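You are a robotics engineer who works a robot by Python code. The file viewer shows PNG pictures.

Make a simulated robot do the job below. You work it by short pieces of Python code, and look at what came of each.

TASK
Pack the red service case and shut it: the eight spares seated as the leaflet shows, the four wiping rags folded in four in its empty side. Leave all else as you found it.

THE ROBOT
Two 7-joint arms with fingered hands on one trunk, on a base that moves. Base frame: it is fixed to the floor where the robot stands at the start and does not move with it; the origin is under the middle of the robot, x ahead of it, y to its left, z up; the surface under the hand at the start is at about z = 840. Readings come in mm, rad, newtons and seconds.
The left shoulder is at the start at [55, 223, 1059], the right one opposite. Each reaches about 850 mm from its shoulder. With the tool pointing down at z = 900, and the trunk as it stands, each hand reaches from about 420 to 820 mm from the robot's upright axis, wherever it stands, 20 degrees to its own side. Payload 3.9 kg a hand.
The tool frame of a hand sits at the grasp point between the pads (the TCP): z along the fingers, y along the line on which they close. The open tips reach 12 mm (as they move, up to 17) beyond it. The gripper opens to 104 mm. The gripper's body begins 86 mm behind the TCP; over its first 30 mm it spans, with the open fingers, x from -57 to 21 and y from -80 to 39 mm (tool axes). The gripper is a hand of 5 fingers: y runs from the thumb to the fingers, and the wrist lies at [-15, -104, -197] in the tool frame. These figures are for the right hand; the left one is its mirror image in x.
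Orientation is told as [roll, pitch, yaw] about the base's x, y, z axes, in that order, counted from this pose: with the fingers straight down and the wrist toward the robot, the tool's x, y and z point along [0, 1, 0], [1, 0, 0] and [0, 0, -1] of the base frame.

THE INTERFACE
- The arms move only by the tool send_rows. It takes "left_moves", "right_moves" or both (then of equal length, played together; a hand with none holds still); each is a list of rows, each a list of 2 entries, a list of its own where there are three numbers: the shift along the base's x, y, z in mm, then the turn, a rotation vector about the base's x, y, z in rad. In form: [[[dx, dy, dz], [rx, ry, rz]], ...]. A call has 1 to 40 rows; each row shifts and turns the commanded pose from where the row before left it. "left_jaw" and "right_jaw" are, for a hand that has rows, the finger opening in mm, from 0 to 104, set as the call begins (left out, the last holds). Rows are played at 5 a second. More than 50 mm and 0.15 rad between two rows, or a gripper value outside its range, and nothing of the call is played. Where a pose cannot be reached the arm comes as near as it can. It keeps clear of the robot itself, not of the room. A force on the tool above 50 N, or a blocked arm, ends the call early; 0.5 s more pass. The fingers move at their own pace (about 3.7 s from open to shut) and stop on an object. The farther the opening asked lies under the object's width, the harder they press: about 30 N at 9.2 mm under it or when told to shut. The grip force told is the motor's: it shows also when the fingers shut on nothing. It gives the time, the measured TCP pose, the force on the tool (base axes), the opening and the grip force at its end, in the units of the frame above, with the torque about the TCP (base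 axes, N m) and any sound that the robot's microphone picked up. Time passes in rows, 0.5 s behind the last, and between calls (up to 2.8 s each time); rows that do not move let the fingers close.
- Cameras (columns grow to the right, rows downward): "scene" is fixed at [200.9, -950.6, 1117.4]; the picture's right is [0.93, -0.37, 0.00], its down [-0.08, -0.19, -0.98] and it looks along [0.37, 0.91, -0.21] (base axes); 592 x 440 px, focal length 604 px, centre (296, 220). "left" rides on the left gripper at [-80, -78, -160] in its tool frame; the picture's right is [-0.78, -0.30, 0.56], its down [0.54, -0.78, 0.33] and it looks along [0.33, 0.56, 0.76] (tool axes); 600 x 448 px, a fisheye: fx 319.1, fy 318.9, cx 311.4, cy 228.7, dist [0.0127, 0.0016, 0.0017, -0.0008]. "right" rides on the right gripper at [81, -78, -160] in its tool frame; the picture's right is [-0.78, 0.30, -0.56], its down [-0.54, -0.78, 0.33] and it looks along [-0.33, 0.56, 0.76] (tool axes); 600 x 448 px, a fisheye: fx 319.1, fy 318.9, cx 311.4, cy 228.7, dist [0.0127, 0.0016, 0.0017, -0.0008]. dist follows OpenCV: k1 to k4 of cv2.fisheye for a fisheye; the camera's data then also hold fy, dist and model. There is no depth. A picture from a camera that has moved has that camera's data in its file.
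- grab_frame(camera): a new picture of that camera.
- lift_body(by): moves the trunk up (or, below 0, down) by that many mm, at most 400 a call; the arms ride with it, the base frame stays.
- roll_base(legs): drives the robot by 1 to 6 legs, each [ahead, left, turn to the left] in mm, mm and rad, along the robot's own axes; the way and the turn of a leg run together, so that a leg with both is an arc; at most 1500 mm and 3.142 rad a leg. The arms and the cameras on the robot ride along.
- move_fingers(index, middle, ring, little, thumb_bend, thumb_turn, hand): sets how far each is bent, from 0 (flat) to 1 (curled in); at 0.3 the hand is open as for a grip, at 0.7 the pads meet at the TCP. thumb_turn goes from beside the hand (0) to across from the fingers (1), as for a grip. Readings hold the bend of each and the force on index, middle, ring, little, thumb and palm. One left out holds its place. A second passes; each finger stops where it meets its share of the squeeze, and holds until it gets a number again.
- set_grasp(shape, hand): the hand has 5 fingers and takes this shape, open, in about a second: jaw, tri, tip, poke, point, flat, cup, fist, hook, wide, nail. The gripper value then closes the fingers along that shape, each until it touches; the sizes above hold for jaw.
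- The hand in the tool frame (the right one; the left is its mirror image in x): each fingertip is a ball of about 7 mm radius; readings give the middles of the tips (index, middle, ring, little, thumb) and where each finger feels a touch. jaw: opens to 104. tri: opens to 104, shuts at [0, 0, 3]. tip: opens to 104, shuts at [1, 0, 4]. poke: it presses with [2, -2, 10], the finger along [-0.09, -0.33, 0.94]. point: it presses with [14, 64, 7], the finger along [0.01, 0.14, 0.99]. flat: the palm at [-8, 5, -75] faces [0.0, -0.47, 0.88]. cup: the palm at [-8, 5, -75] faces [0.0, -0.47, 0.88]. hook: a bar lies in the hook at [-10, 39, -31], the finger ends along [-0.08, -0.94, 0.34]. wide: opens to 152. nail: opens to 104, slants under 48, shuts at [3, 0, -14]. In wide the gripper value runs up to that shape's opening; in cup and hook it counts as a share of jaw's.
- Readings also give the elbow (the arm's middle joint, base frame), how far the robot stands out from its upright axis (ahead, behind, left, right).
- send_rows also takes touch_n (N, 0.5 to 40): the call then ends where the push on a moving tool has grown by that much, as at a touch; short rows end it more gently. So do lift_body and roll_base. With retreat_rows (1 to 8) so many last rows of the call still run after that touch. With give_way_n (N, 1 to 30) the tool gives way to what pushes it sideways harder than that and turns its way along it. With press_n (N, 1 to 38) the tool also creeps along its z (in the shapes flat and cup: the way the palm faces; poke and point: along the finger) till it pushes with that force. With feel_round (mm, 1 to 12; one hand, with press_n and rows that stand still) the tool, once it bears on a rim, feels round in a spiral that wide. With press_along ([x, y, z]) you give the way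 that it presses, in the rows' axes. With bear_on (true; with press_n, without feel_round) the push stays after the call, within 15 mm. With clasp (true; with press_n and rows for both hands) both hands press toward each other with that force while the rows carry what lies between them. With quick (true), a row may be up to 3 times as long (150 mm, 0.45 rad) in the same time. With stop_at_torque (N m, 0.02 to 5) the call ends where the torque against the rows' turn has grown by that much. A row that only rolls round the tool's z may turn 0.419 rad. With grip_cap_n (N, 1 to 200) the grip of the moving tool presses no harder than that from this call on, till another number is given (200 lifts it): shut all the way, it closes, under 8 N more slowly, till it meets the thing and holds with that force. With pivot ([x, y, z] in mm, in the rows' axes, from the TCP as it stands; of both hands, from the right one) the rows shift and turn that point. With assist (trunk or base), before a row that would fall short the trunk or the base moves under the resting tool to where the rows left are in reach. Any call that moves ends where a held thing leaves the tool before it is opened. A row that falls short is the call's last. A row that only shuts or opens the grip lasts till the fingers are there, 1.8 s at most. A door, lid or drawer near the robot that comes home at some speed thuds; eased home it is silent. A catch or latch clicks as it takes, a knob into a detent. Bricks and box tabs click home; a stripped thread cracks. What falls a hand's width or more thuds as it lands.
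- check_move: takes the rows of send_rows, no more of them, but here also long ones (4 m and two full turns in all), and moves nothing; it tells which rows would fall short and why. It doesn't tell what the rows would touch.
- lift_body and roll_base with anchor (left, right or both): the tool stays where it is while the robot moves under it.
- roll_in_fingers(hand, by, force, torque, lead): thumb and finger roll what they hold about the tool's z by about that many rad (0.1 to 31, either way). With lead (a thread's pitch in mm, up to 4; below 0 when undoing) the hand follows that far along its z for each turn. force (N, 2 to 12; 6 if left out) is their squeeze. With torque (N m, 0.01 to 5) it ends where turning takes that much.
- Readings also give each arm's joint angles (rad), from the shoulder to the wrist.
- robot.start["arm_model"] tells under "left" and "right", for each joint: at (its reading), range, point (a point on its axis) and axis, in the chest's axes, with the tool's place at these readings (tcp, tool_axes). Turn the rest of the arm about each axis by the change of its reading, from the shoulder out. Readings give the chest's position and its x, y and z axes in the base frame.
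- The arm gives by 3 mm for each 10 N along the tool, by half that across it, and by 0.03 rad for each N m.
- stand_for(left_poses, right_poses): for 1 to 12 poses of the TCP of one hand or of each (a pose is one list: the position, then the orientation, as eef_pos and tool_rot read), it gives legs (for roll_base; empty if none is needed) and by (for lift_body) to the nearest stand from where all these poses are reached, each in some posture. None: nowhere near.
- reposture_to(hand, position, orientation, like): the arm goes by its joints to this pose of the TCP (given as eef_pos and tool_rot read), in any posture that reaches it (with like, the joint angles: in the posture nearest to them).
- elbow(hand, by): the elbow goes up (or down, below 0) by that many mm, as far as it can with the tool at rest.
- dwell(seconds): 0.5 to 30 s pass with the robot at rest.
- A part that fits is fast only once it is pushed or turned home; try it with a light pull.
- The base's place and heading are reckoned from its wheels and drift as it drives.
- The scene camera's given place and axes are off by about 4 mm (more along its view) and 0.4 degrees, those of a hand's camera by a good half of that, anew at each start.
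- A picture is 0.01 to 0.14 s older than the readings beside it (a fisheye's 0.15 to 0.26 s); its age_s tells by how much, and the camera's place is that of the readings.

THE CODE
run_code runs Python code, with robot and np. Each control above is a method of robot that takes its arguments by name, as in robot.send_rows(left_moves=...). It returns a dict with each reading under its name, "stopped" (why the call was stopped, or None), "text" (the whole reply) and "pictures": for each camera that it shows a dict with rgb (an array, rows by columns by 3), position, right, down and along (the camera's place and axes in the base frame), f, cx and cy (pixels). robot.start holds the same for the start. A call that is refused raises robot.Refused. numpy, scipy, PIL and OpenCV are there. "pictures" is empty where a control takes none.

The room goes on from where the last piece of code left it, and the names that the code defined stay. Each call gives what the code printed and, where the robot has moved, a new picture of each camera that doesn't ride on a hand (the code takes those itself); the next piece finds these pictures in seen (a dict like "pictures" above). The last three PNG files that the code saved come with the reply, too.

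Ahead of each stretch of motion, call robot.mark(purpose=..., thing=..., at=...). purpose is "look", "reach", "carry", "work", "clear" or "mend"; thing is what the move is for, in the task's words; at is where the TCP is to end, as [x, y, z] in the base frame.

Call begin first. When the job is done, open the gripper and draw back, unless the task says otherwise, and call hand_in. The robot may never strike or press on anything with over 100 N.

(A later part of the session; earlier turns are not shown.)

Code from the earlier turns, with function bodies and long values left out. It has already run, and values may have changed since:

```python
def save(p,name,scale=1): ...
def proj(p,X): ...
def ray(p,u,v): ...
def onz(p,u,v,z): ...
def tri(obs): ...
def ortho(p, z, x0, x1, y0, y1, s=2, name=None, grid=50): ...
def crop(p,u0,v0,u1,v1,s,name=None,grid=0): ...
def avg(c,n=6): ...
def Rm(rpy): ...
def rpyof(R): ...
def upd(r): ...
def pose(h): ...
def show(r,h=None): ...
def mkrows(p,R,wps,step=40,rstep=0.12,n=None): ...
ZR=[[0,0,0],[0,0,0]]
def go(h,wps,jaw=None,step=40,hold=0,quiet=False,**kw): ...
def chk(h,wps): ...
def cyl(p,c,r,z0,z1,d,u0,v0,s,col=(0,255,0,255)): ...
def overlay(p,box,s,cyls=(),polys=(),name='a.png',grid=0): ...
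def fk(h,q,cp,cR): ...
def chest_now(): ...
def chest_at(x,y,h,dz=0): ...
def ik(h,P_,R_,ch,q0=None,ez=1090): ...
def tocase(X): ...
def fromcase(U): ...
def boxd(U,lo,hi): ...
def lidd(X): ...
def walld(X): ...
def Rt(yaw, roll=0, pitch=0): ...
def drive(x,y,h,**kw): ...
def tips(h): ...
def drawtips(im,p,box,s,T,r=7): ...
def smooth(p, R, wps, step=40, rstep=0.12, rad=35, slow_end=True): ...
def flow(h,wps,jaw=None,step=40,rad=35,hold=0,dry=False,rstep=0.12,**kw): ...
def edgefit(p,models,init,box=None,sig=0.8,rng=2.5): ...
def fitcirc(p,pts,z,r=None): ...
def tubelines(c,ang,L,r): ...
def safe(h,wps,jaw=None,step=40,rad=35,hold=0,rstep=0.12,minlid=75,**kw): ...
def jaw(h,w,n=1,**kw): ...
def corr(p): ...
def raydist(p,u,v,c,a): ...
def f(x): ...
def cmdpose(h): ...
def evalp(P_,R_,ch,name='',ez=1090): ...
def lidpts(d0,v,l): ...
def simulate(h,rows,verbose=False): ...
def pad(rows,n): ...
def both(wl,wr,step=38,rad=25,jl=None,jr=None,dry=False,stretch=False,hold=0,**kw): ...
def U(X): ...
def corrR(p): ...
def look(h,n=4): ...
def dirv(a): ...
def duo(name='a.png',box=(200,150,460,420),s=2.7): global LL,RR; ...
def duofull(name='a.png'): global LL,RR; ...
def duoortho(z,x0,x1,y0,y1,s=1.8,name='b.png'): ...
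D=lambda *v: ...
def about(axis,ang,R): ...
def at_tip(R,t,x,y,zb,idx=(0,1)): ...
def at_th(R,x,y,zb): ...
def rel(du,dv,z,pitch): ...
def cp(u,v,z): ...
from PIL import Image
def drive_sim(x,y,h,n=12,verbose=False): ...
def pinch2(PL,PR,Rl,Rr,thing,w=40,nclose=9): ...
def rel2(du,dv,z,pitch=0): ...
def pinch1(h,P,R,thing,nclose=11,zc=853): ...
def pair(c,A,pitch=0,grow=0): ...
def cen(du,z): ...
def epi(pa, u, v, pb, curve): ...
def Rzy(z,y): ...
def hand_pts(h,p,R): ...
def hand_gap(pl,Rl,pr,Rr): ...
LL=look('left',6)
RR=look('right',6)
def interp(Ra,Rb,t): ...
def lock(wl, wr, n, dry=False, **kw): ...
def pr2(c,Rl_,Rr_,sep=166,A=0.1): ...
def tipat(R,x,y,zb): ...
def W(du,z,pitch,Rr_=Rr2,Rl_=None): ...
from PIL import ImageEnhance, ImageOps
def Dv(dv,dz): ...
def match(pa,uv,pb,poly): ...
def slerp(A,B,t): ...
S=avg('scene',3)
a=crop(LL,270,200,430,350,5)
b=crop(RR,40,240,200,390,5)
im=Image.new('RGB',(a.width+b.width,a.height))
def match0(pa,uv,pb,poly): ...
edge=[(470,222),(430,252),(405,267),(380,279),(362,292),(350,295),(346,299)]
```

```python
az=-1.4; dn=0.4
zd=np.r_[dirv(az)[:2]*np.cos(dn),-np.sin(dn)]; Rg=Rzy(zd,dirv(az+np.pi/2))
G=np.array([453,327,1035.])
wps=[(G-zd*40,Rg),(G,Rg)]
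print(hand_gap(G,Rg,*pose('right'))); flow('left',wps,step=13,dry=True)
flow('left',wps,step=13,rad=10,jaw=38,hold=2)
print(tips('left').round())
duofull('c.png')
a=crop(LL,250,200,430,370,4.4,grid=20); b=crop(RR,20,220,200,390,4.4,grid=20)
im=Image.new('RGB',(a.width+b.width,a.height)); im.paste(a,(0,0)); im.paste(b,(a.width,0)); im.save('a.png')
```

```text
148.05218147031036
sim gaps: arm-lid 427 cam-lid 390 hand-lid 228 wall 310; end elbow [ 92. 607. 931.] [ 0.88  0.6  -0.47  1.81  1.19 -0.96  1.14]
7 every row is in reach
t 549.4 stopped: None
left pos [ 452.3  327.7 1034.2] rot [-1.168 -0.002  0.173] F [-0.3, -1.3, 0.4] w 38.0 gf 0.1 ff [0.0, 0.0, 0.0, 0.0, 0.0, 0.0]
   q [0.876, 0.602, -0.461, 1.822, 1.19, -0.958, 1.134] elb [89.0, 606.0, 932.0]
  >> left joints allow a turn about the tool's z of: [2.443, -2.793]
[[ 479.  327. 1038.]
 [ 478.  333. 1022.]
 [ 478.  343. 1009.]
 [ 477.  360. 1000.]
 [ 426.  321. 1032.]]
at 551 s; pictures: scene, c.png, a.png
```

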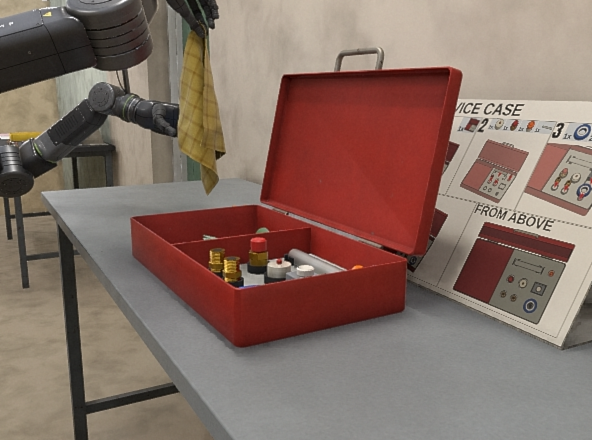

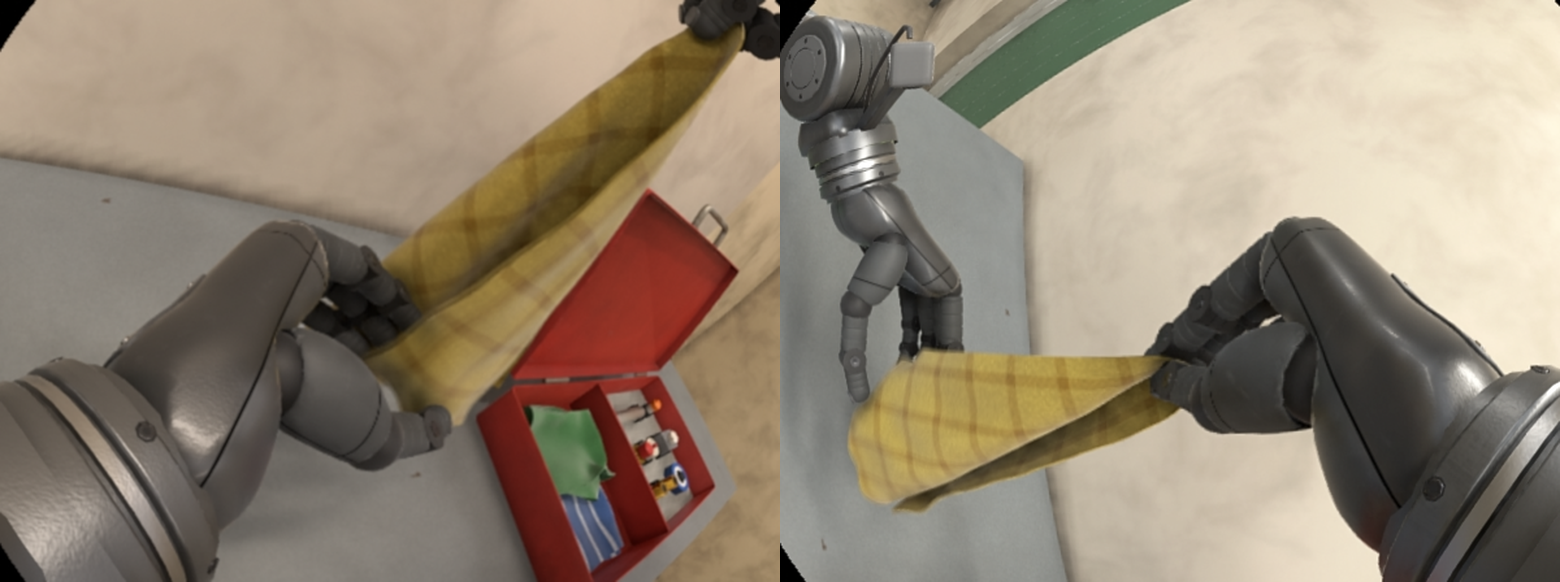

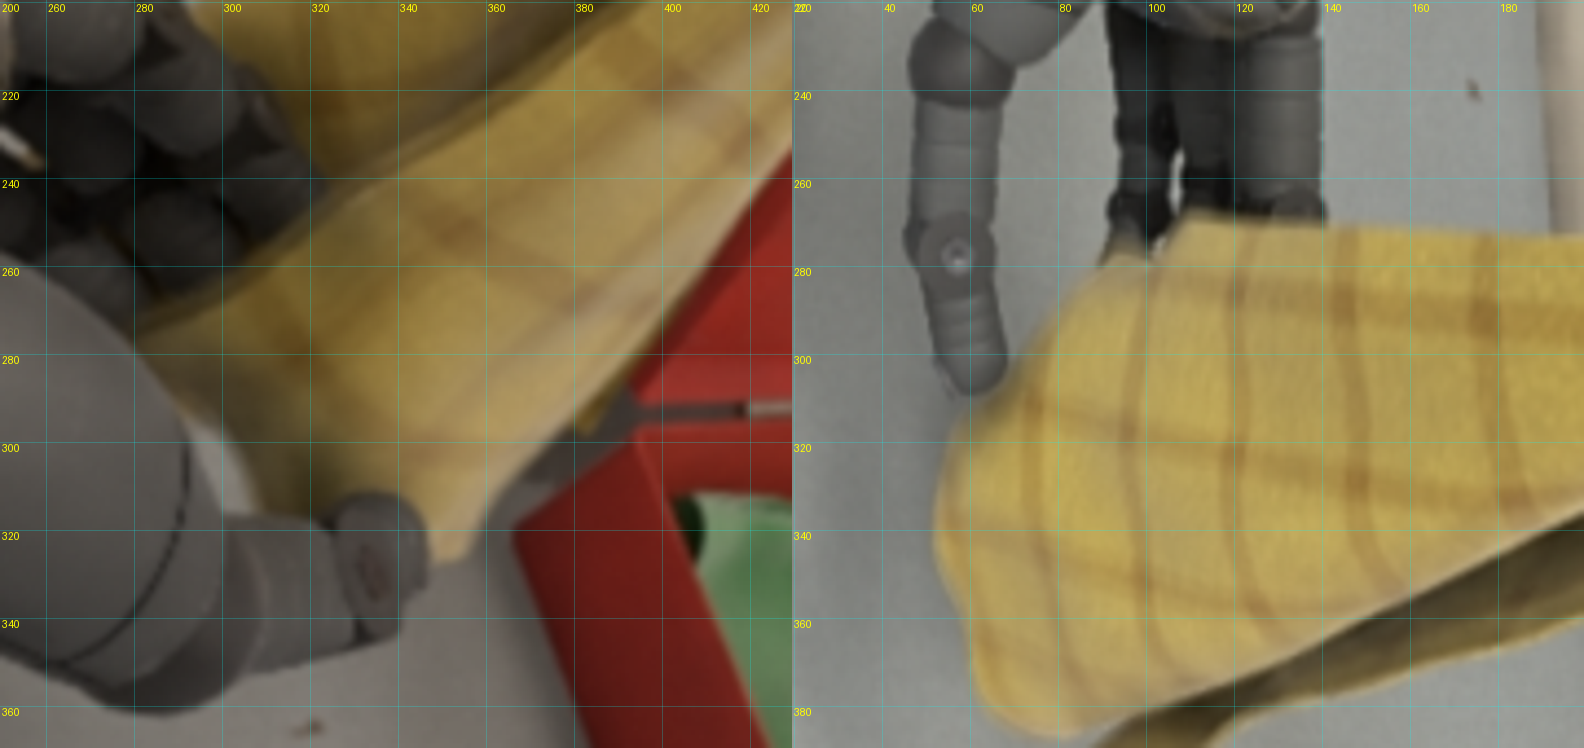

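```python
robot.mark(purpose='work',thing='yellow wiping rag (pinch corner)',at=list(map(float,pose('left')[0])))
r=upd(robot.send_rows(left_moves=[ZR]*9,left_jaw=0,grip_cap_n=25)); show(r,'left')
duofull('a.png')
pl,Rl=pose('left'); pr,Rr=pose('right'); print(np.linalg.norm(pl-pr))
```

```text
t 554.4 stopped: None
left pos [ 452.2  328.  1034.4] rot [-1.166 -0.002  0.171] F [-0.4, -1.1, 0.9] w 0.0 gf 25.1 ff [0.0, 0.0, 0.1, 0.0, 0.0, 0.0]
   q [0.876, 0.602, -0.461, 1.822, 1.192, -0.958, 1.134] elb [89.0, 606.0, 932.0]
  >> left joints allow a turn about the tool's z of: [2.443, -2.793]
204.8951383024985
at 555 s; pictures: scene, a.png
```

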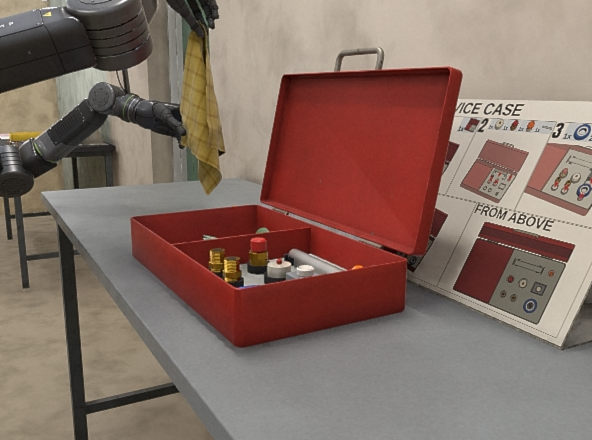

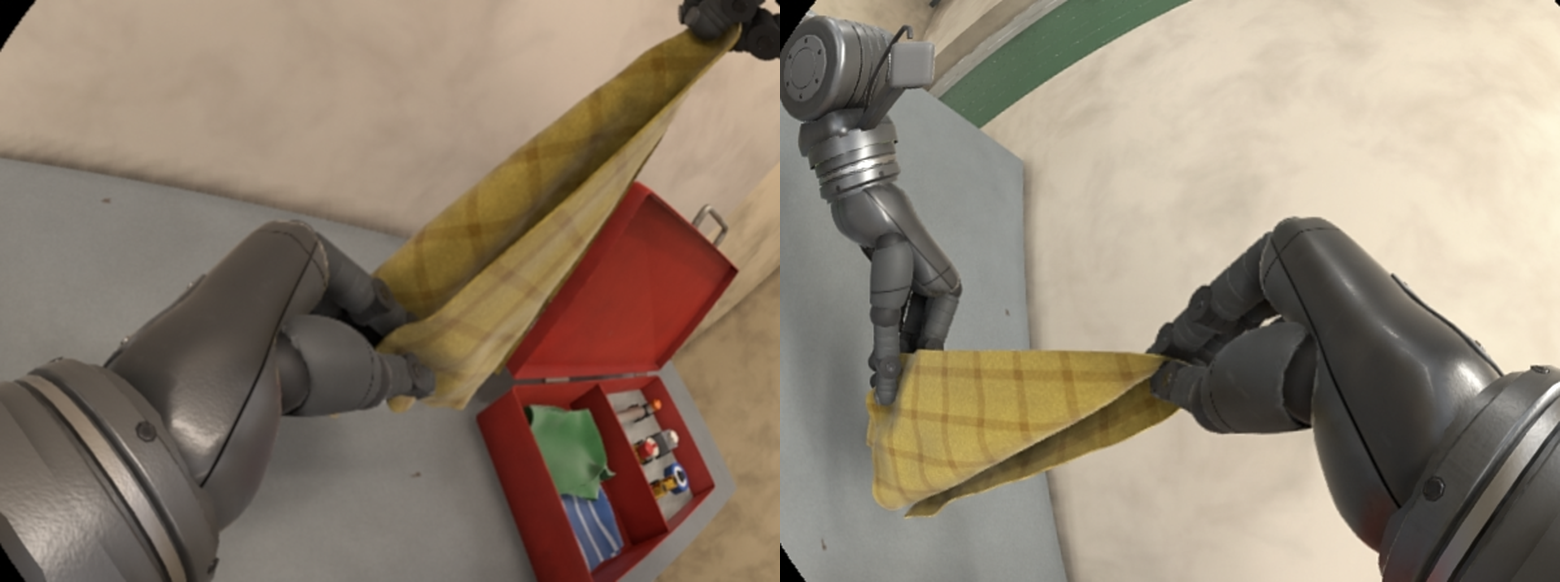

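```python
A=0.11; eu=dirv(A); ev=dirv(A+np.pi/2)
RlF=about(ev,-0.2,Rt(A-0.28,-0.12)); RrF=about(ev,-0.2,Rt(A+0.28,0.08))
c=np.array([335,295,1125.]); PLF=c+ev*100; PRF=c-ev*100
wl=[];wr=[]
d0=pl-pr; d1=PLF-PRF; c0=(pl+pr)/2
for t in (0.25,0.5,0.75,1.0):
    m=c0+(c-c0)*t+np.array([0,0,25*np.sin(np.pi*t)])
    d=d0*(1-t)+d1*t; d=d/np.linalg.norm(d)*(200 if t==1 else 196)
    wr.append((m-d/2,slerp(Rr,RrF,t))); wl.append((m+d/2,slerp(Rl,RlF,t)))
    print(wl[-1][0].round(),wr[-1][0].round(),round(hand_gap(*wl[-1],*wr[-1])))
lock(wl,wr,[4,4,4,4],dry=True)
```

```text
[ 418.  350. 1063.] [ 453.  268. 1237.] 144
[ 384.  376. 1091.] [ 419.  232. 1219.] 139
[ 354.  392. 1116.] [ 383.  207. 1175.] 113
[ 324.  394. 1125.] [ 346.  196. 1125.] 68
16 ok
sim gaps: arm-lid 436 cam-lid 396 hand-lid 237 wall 318; end elbow [ 117.  657. 1093.] [ 1.51  0.79 -0.67  2.13  1.24 -1.74  0.82]
sim gaps: arm-lid 291 cam-lid 355 hand-lid 211 wall 327; end elbow [ 264. -153. 1182.] [ 1.87  0.54 -1.14  2.07  1.19 -1.66  1.19]
at 555 s; pictures: scene
```

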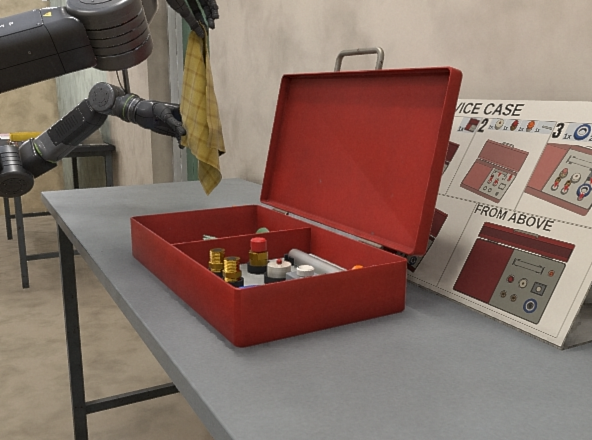

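```python
RlF=about(ev,-0.35,Rt(A-0.28,-0.12)); RrF=about(ev,-0.35,Rt(A+0.28,0.08))
c=np.array([310,293,1120.]); PLF=c+ev*100; PRF=c-ev*100
wl=[];wr=[]; d1=PLF-PRF
for t in (0.25,0.5,0.75,1.0):
    m=c0+(c-c0)*t+np.array([0,0,25*np.sin(np.pi*t)])
    d=d0*(1-t)+d1*t; d=d/np.linalg.norm(d)*(200 if t==1 else 196)
    wr.append((m-d/2,slerp(Rr,RrF,t))); wl.append((m+d/2,slerp(Rl,RlF,t)))
lock(wl,wr,[4,4,4,5],dry=True)
robot.mark(purpose='work',thing='yellow wiping rag (spread between the hands)',at=PLF.tolist())
lock(wl,wr,[4,4,4,5],hold=2)
```

```text
17 ok
sim gaps: arm-lid 437 cam-lid 397 hand-lid 238 wall 320; end elbow [  95.  673. 1082.] [ 1.45  0.86 -0.62  2.33  1.16 -1.69  0.89]
sim gaps: arm-lid 292 cam-lid 355 hand-lid 212 wall 328; end elbow [ 264. -155. 1177.] [ 1.85  0.55 -1.13  2.26  1.05 -1.72  1.3 ]
t 558.6 stopped: None
left pos [ 299.8  392.9 1119. ] rot [-0.023 -0.337 -0.19 ] F [0.2, -0.8, 0.0] w 0.0 gf 25.3 ff [0.0, 0.0, 0.0, 0.0, 0.0, 0.0]
   q [1.436, 0.873, -0.611, 2.334, 1.164, -1.677, 0.874] elb [91.0, 672.0, 1081.0]
right pos [ 320.   193.9 1119.9] rot [-0.017 -0.332  0.414] F [0.2, -0.4, -0.9] w 0.0 gf 24.9 ff [0.0, 0.0, 0.1, 0.0, 0.1, 0.0]
   q [1.871, 0.552, -1.152, 2.257, 1.068, -1.703, 1.307] elb [262.0, -158.0, 1182.0]
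  >> left joints allow a turn about the tool's z of: [3.84, -2.618]
  >> right joints allow a turn about the tool's z of: [2.443, -4.014]
at 559 s; pictures: scene
```

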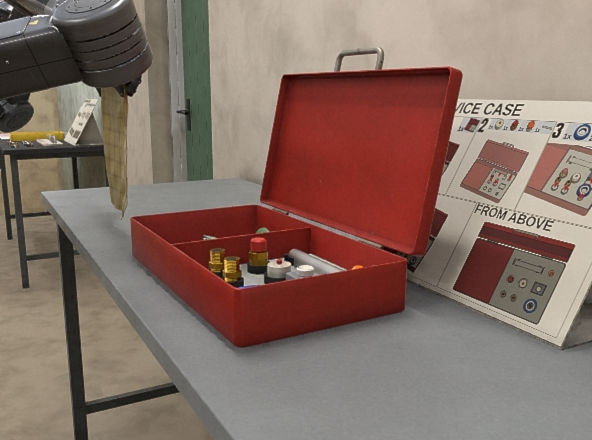

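```python
S=avg('scene',3); duofull('a.png')
crop(S,60,20,280,250,4.2,'b.png',grid=20)
```

```text
at 560 s; pictures: a.png, b.png
```

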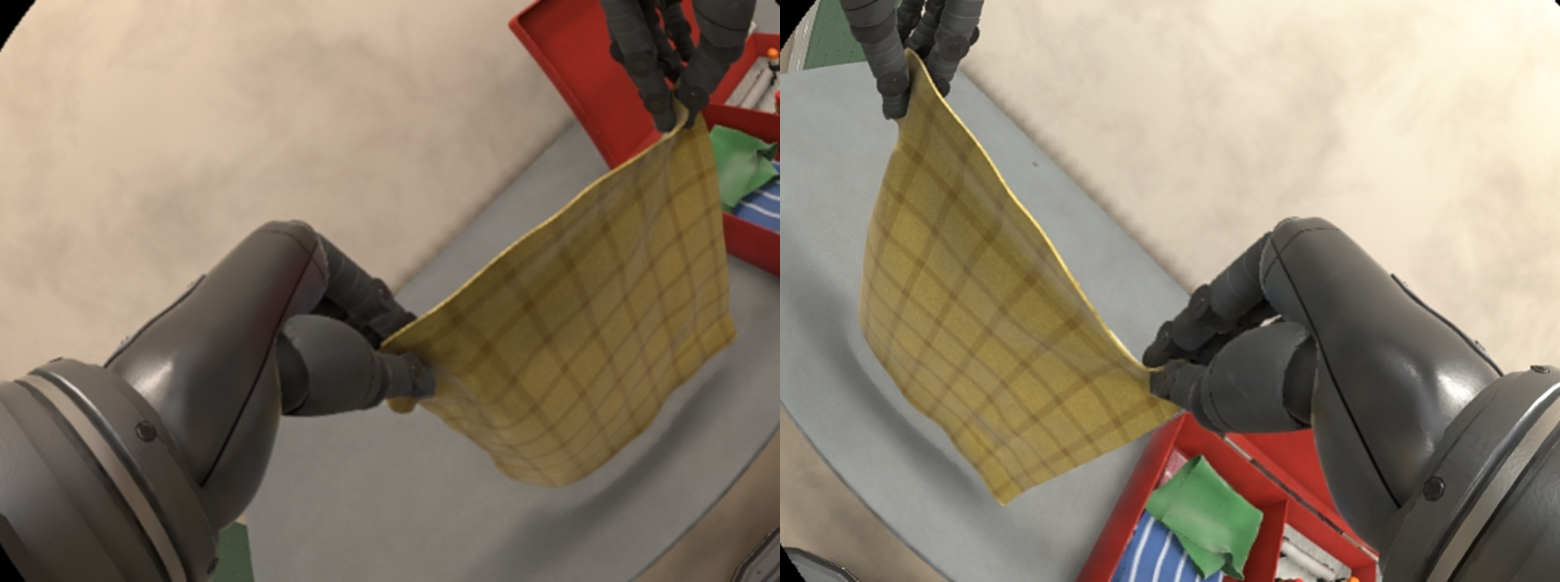

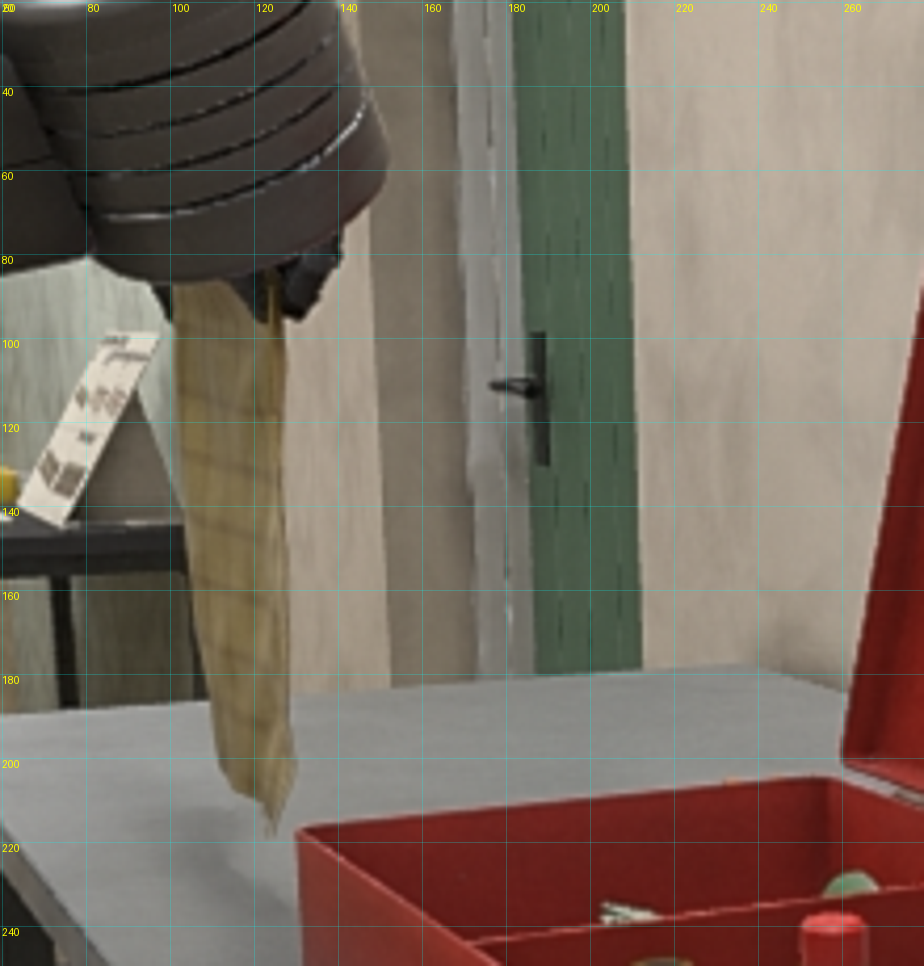

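```python
duofull('c.png'); S=avg('scene',4)
a=crop(LL,340,300,500,400,5,grid=20); b=crop(RR,40,200,200,400,4,grid=20)
im=Image.new('RGB',(a.width+b.width,800)); im.paste(a,(0,0)); im.paste(b,(a.width,0)); im.save('a.png')
ImageOps.autocontrast(crop(S,95,160,145,230,12)).save('b.png')
def ony(p,u,v,y):
    d=ray(p,u,v); return (p['position']+d*(y-p['position'][1])/d[1]).round()
print([ony(S,130,200,y) for y in (380,400,420)], ony(S,124,219,165), ony(S,111,200,400))
print('C',tri([(LL,567,259),(RR,173,388),(S,124,219)]))
```

```text
[array([350., 380., 885.]), array([352., 400., 882.]), array([354., 420., 878.])] [313. 165. 888.] [312. 400. 884.]
C (array([311.5, 184.7, 882.4]), [[-0.4, -2.5], [0.2, -2.1], [-2.1, 1.2]])
at 560 s; pictures: c.png, a.png, b.png
```

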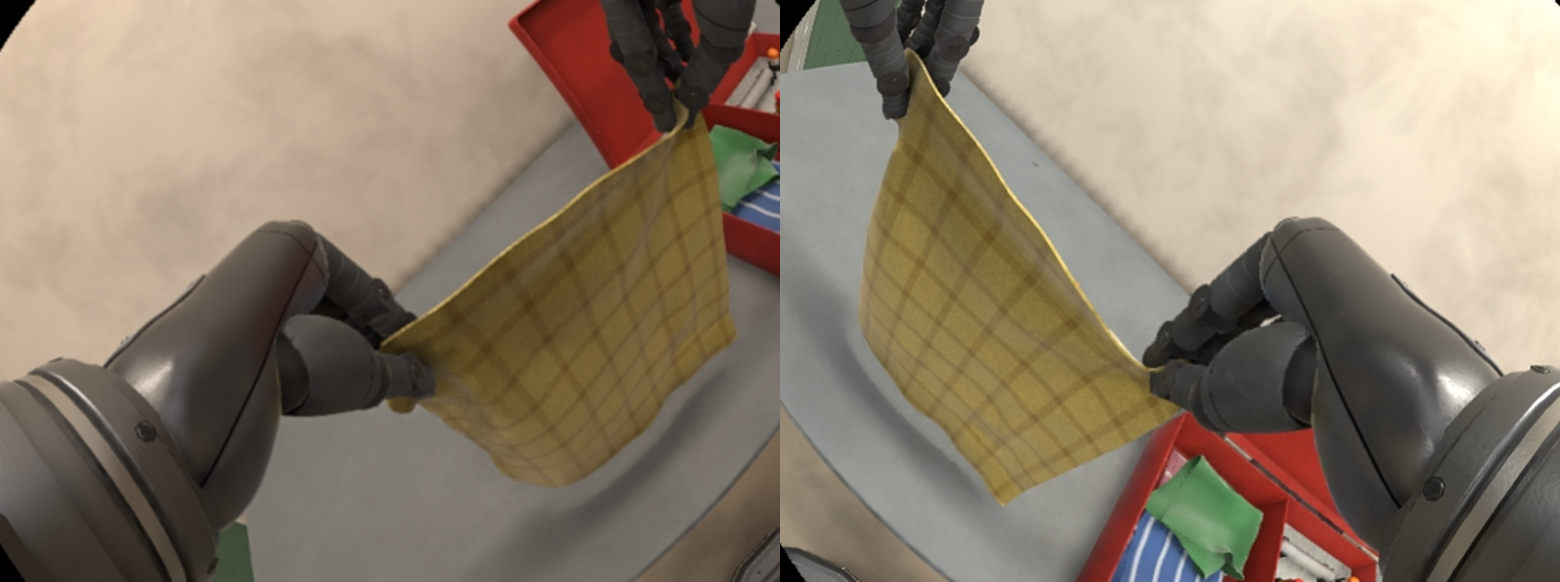

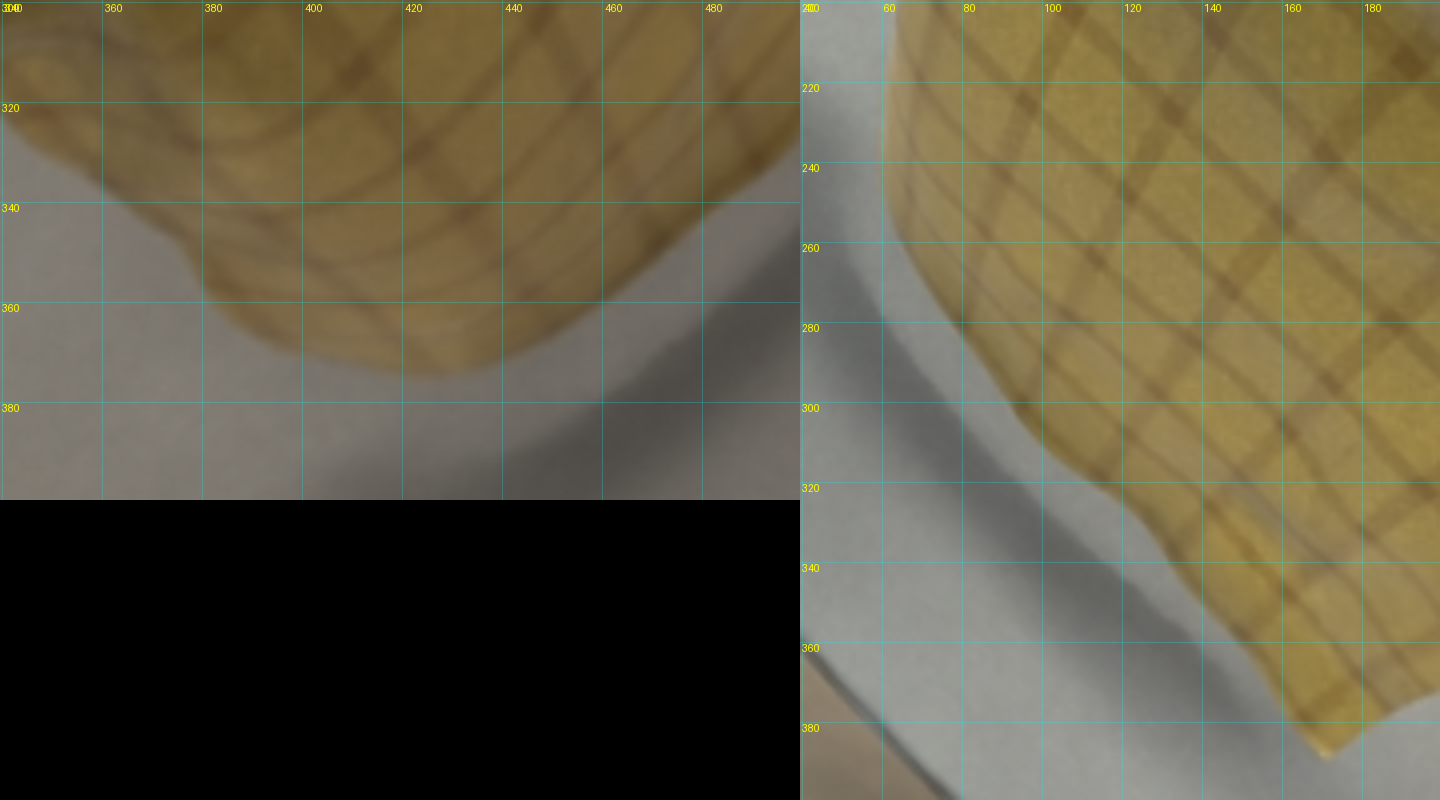

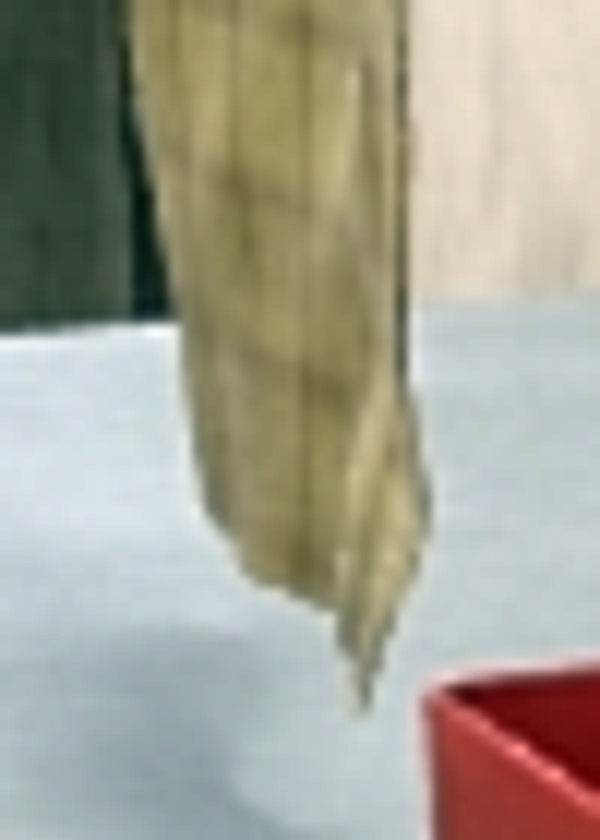

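```python
pl,Rl=pose('left'); pr,Rr=pose('right'); c=(pl+pr)/2
def W2(du,z,pitch,dv=0):
    m=np.r_[(c+eu*du+ev*dv)[:2],z]
    return (m+ev*101,about(ev,pitch,Rt(A-0.1,-0.15))),(m-ev*101,about(ev,pitch,Rt(A+0.22,0.1)))
ws=[W2(2,1083,-0.3),W2(30,1066,-0.25),W2(75,1038,-0.15),W2(130,990,-0.05),W2(188,925,0.08),W2(232,870,0.2)]
for a,b in ws: print(a[0].round(),b[0].round(),round(hand_gap(*a,*b)))
lock([w[0] for w in ws],[w[1] for w in ws],[3,3,3,4,4,4],dry=True)
```

```text
[ 301.  394. 1083.] [ 323.  193. 1083.] 56
[ 329.  397. 1066.] [ 351.  196. 1066.] 56
[ 374.  402. 1038.] [ 396.  201. 1038.] 56
[428. 408. 990.] [451. 207. 990.] 56
[486. 414. 925.] [508. 213. 925.] 56
[530. 419. 870.] [552. 218. 870.] 56
21 ok
sim gaps: arm-lid 333 cam-lid 248 hand-lid 288 wall 212; end elbow [ 182.  555. 1017.] [ 1.31  0.4  -0.93  1.07  1.   -1.34  0.44]
sim gaps: arm-lid 57 cam-lid 153 hand-lid 39 wall 214; end elbow [ 287.  -54. 1063.] [ 1.49  0.24 -1.32  0.97  1.2  -1.19  0.58]
at 560 s; pictures: scene
```

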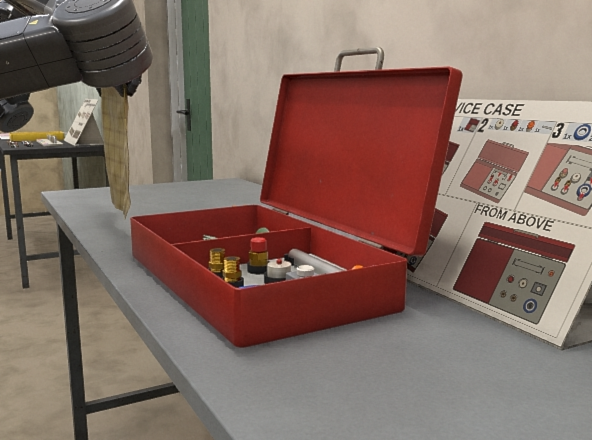

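```python
robot.mark(purpose='work',thing='yellow wiping rag (lay flat)',at=ws[-1][0][0].tolist())
lock([w[0] for w in ws],[w[1] for w in ws],[3,3,3,4,4,4],hold=1)
duofull('a.png'); duoortho(843,280,600,140,490,1.8,'b.png')
```

```text
t 564.8 stopped: None
left pos [528.7 418.  869.5] rot [-0.167  0.194  0.005] F [0.3, -1.0, -0.7] w 0.0 gf 24.3 ff [0.0, 0.0, 0.0, 0.1, 0.0, 0.1]
   q [1.293, 0.417, -0.922, 1.105, 0.99, -1.347, 0.45] elb [179.0, 557.0, 1014.0]
right pos [551.6 218.4 869.6] rot [0.141 0.19  0.332] F [0.1, 0.2, -0.7] w 0.0 gf 25.0 ff [0.0, 0.1, 0.1, 0.1, 0.0, 0.0]
   q [1.485, 0.246, -1.318, 1.005, 1.18, -1.196, 0.602] elb [287.0, -59.0, 1062.0]
  >> left joints allow a turn about the tool's z of: [0.873, -1.222]
  >> right joints allow a turn about the tool's z of: [1.047, -0.873]
at 565 s; pictures: scene, a.png, b.png
```

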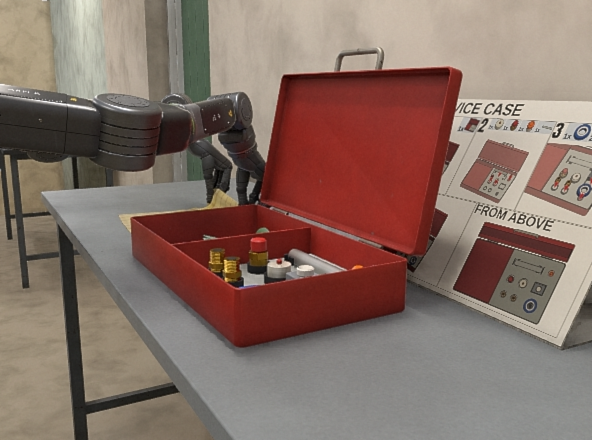

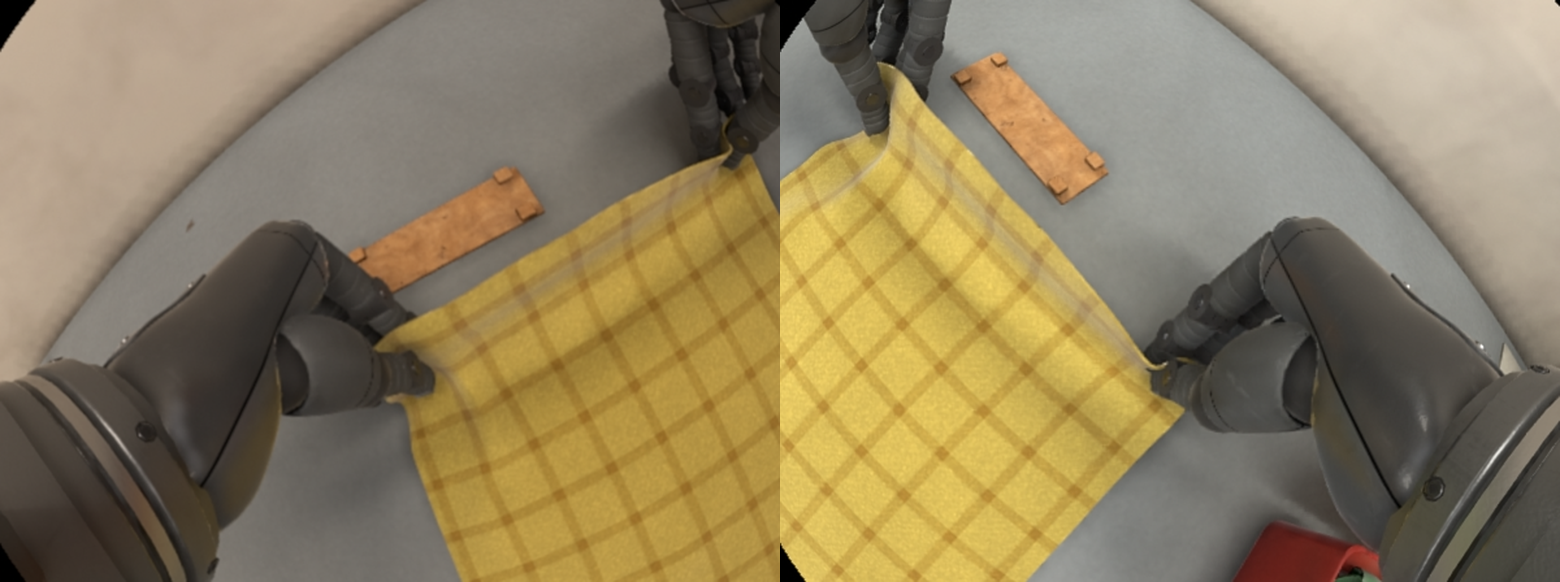

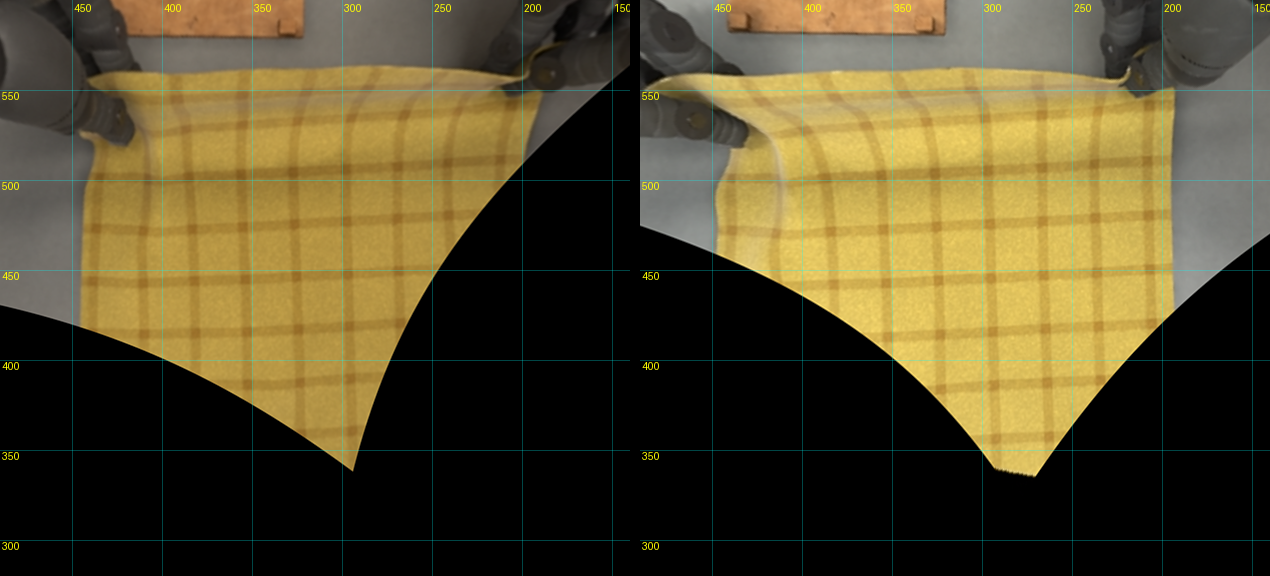

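```python
pl,Rl=pose('left'); pr,Rr=pose('right')
robot.mark(purpose='clear',thing='yellow wiping rag',at=[float(pl[0]+8),float(pl[1]),900.])
d=eu*2
rows=[[[float(d[0]),float(d[1]),0.],[0,0,0]]]*4+[ZR]*2
r=upd(robot.send_rows(left_moves=rows,right_moves=rows,left_jaw=50,right_jaw=50)); show(r)
pl,Rl=pose('left'); pr,Rr=pose('right')
wl=[(pl+[3,2,40],Rl),(np.array([425,412,965.]),Rt(0.04-0.42))]
wr=[(pr+[3,0,40],Rr),(np.array([435,228,965.]),Rt(0.04+0.42))]
both(wl,wr,dry=True,stretch=True); print(hand_gap(*wl[-1],*wr[-1]))
robot.mark(purpose='reach',thing='yellow wiping rag (first fold)',at=[425.,412.,965.])
both(wl,wr,stretch=True,hold=1,step=30)
duofull('a.png'); duoortho(843,280,600,140,490,1.8,'b.png')
```

```text
t 566.4 stopped: None
left pos [536.5 418.9 870.4] rot [-0.176  0.197  0.003] F [0.2, -0.4, -0.4] w 50.0 gf 0.0 ff [0.0, 0.0, 0.0, 0.1, 0.1, 0.0]
   q [1.309, 0.394, -0.916, 1.044, 0.998, -1.339, 0.419] elb [184.0, 551.0, 1018.0]
right pos [559.5 219.  869.3] rot [0.141 0.19  0.332] F [0.0, -0.5, -0.8] w 50.0 gf 0.1 ff [0.1, 0.1, 0.1, 0.0, 0.0, 0.0]
   q [1.491, 0.222, -1.312, 0.948, 1.187, -1.187, 0.567] elb [288.0, -51.0, 1063.0]
  >> left joints allow a turn about the tool's z of: [0.873, -1.222]
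  >> right joints allow a turn about the tool's z of: [1.047, -0.698]
6 rows ok
sim gaps: arm-lid 335 cam-lid 249 hand-lid 279 wall 205; end elbow [ 125.  635. 1024.] [ 1.26  0.71 -0.85  1.76  1.1  -1.45  0.33]
sim gaps: arm-lid 57 cam-lid 154 hand-lid 39 wall 207; end elbow [ 283. -120. 1097.] [ 1.59  0.44 -1.33  1.74  1.02 -1.4   0.94]
49.19736670405062
t 568.4 stopped: None
left pos [425.  412.3 964.5] rot [ 0.004 -0.003 -0.373] F [0.2, -0.5, -0.3] w 50.0 gf 0.1 ff [0.1, 0.1, 0.0, 0.0, 0.1, 0.0]
   q [1.281, 0.723, -0.874, 1.772, 1.112, -1.433, 0.349] elb [121.0, 637.1, 1030.0]
right pos [434.7 227.9 965.4] rot [0.005 0.003 0.462] F [0.0, -0.5, -0.9] w 50.0 gf 0.0 ff [0.1, 0.0, 0.1, 0.1, 0.0, 0.0]
   q [1.607, 0.443, -1.34, 1.74, 1.035, -1.396, 0.946] elb [281.0, -123.0, 1101.1]
  >> left joints allow a turn about the tool's z of: [2.094, -3.142]
  >> right joints allow a turn about the tool's z of: [2.443, -2.269]
at 568 s; pictures: scene, a.png, b.png
```

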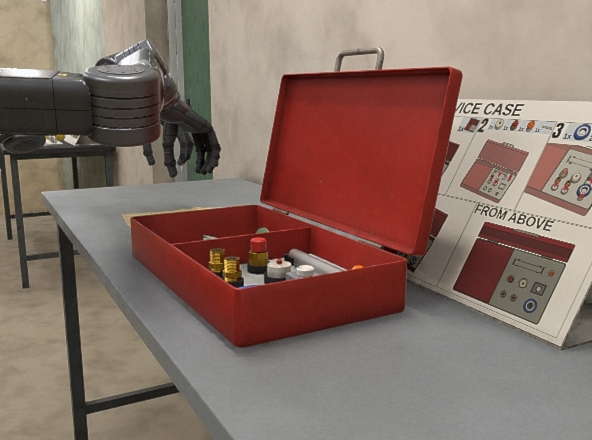

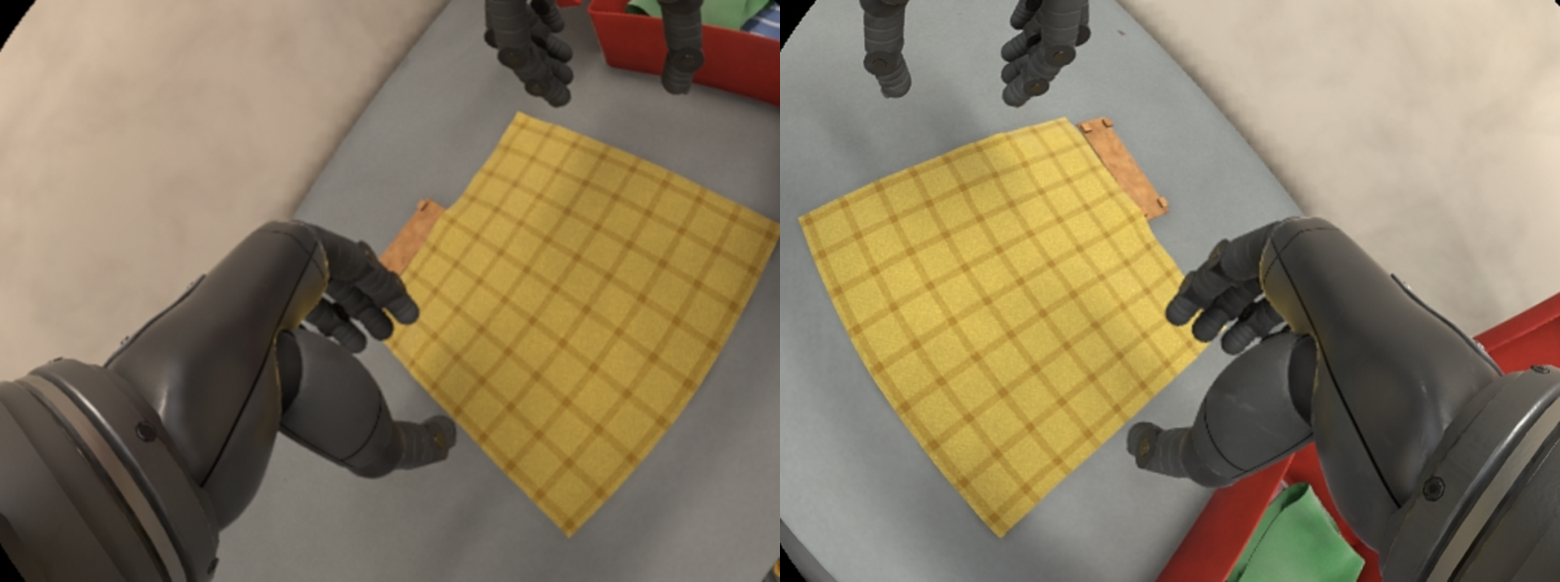

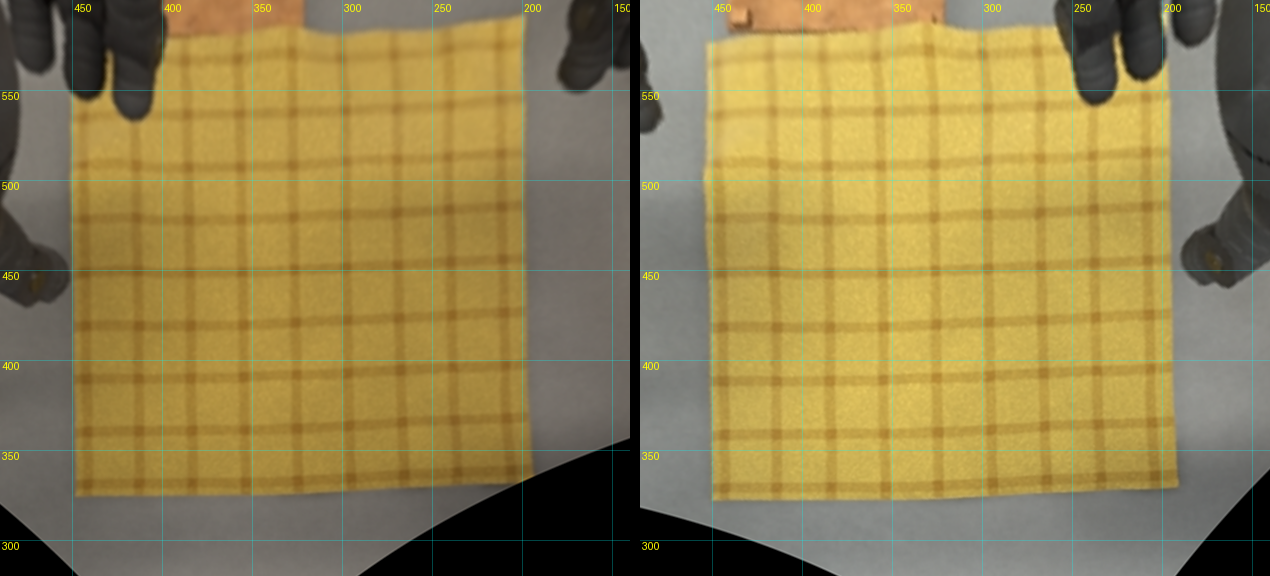

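```python
Rl_,Rr_=Rt(0.04-0.38),Rt(0.04+0.38)
PL=np.array([449,414.]); PR=np.array([457,232.])
print(hand_gap(np.r_[PL,860],Rl_,np.r_[PR,860],Rr_))
pinch2(PL,PR,Rl_,Rr_,'yellow wiping rag (first fold)',w=50,nclose=11)
print(tips('left').round(),tips('right').round())
duofull('a.png')
```

```text
38.10257253102672
t 569.8 stopped: None
left pos [448.9 413.3 861.9] rot [-0.004  0.    -0.344] F [0.3, -0.3, -0.7] w 50.0 gf 0.0 ff [0.0, 0.0, 0.1, 0.0, 0.1, 0.1]
   q [1.11, 0.688, -0.934, 1.667, 0.967, -1.232, 0.319] elb [110.0, 626.0, 985.0]
right pos [457.5 232.7 862.3] rot [-0.003  0.004  0.422] F [0.3, -0.4, -0.8] w 50.0 gf 0.1 ff [0.1, 0.1, 0.0, 0.1, 0.1, 0.0]
   q [1.447, 0.414, -1.445, 1.641, 0.846, -1.243, 0.993] elb [277.0, -113.0, 1050.0]
  >> left joints allow a turn about the tool's z of: [1.92, -2.967]
  >> right joints allow a turn about the tool's z of: [2.094, -2.094]
t 571.4 stopped: None
left pos [449.5 412.8 852.5] rot [-0.004 -0.002 -0.344] F [0.0, -1.3, 6.7] w 50.2 gf 0.0 ff [0.1, 0.1, 0.0, 0.0, 0.1, 0.1]
   q [1.093, 0.682, -0.937, 1.653, 0.955, -1.21, 0.311] elb [109.0, 625.0, 981.0]
right pos [456.8 233.  852.5] rot [-0.002  0.002  0.422] F [0.0, -0.6, 6.6] w 50.2 gf 0.2 ff [0.1, 0.0, 0.0, 0.0, 0.1, 0.0]
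   q [1.428, 0.408, -1.45, 1.628, 0.827, -1.225, 0.993] elb [276.0, -112.0, 1044.0]
  >> left joints allow a turn about the tool's z of: [1.92, -2.793]
  >> right joints allow a turn about the tool's z of: [2.094, -2.094]
t 575.9 stopped: None
left pos [449.7 411.8 853.1] rot [-0.005 -0.005 -0.344] F [0.0, -1.6, 5.2] w 0.0 gf 24.7 ff [0.0, 0.1, 0.0, 0.1, 0.0, 0.1]
   q [1.093, 0.682, -0.935, 1.655, 0.955, -1.21, 0.314] elb [109.0, 625.0, 981.0]
right pos [456.5 233.2 855.1] rot [-0.002 -0.002  0.422] F [0.9, 0.6, 4.6] w 0.0 gf 25.6 ff [0.0, 0.0, 0.1, 0.0, 0.0, 0.0]
   q [1.429, 0.412, -1.447, 1.635, 0.827, -1.23, 0.995] elb [276.0, -113.0, 1045.0]
  >> left joints allow a turn about the tool's z of: [1.92, -2.793]
  >> right joints allow a turn about the tool's z of: [2.094, -2.094]
[[451. 404. 849.]
 [453. 424. 849.]
 [459. 438. 853.]
 [465. 453. 865.]
 [442. 415. 849.]] [[456. 241. 852.]
 [462. 228. 851.]
 [468. 207. 855.]
 [476. 195. 867.]
 [446. 231. 851.]]
at 576 s; pictures: scene, a.png
```

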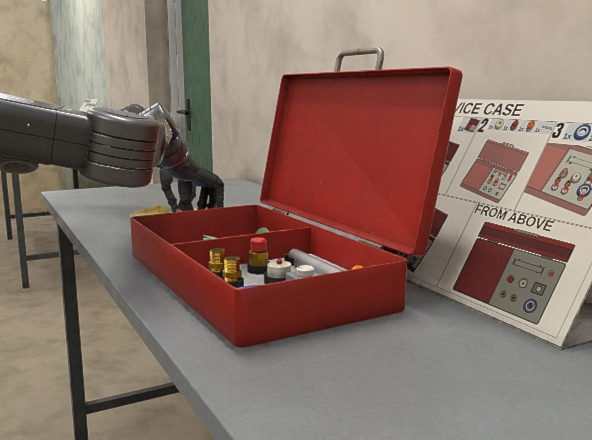

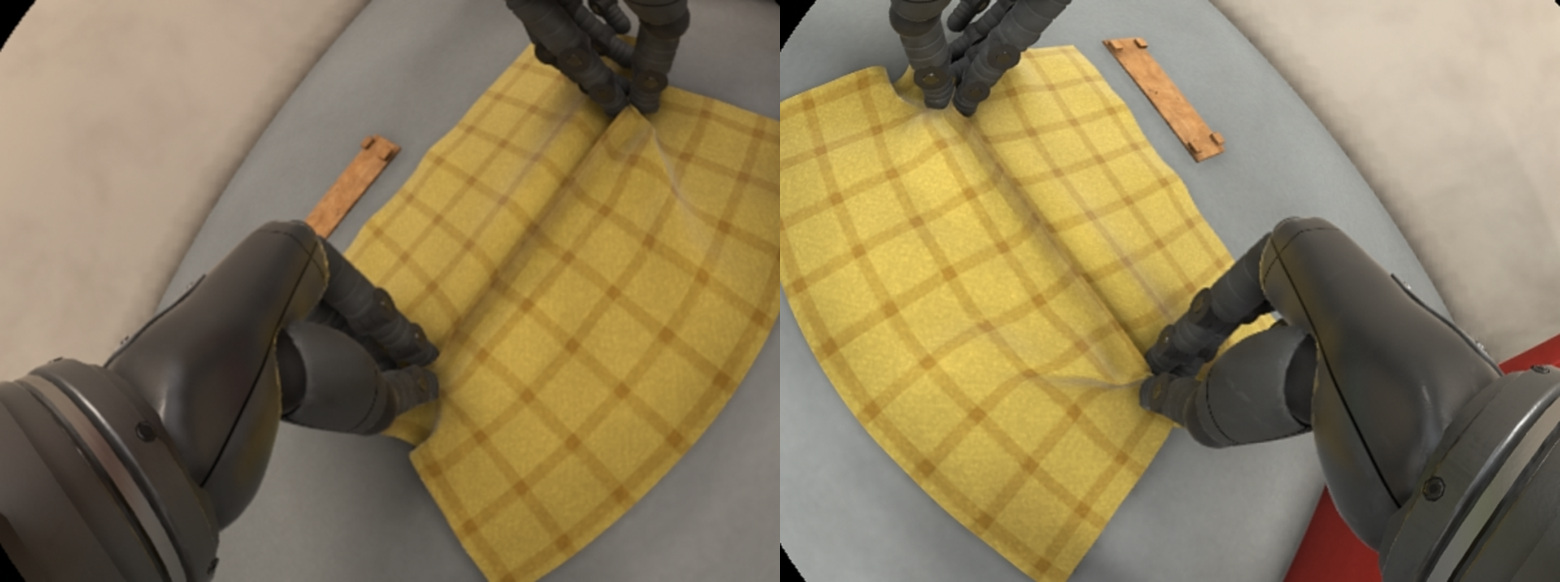

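```python
a=crop(LL,250,220,410,380,5); b=crop(RR,50,10,210,170,5)
im=Image.new('RGB',(a.width+b.width,a.height)); im.paste(ImageEnhance.Brightness(a).enhance(1.4),(0,0)); im.paste(ImageEnhance.Brightness(b).enhance(1.15),(a.width,0)); im.save('a.png')
duoortho(846,310,590,170,480,2.2,'b.png')
```

```text
at 576 s; pictures: a.png, b.png
```

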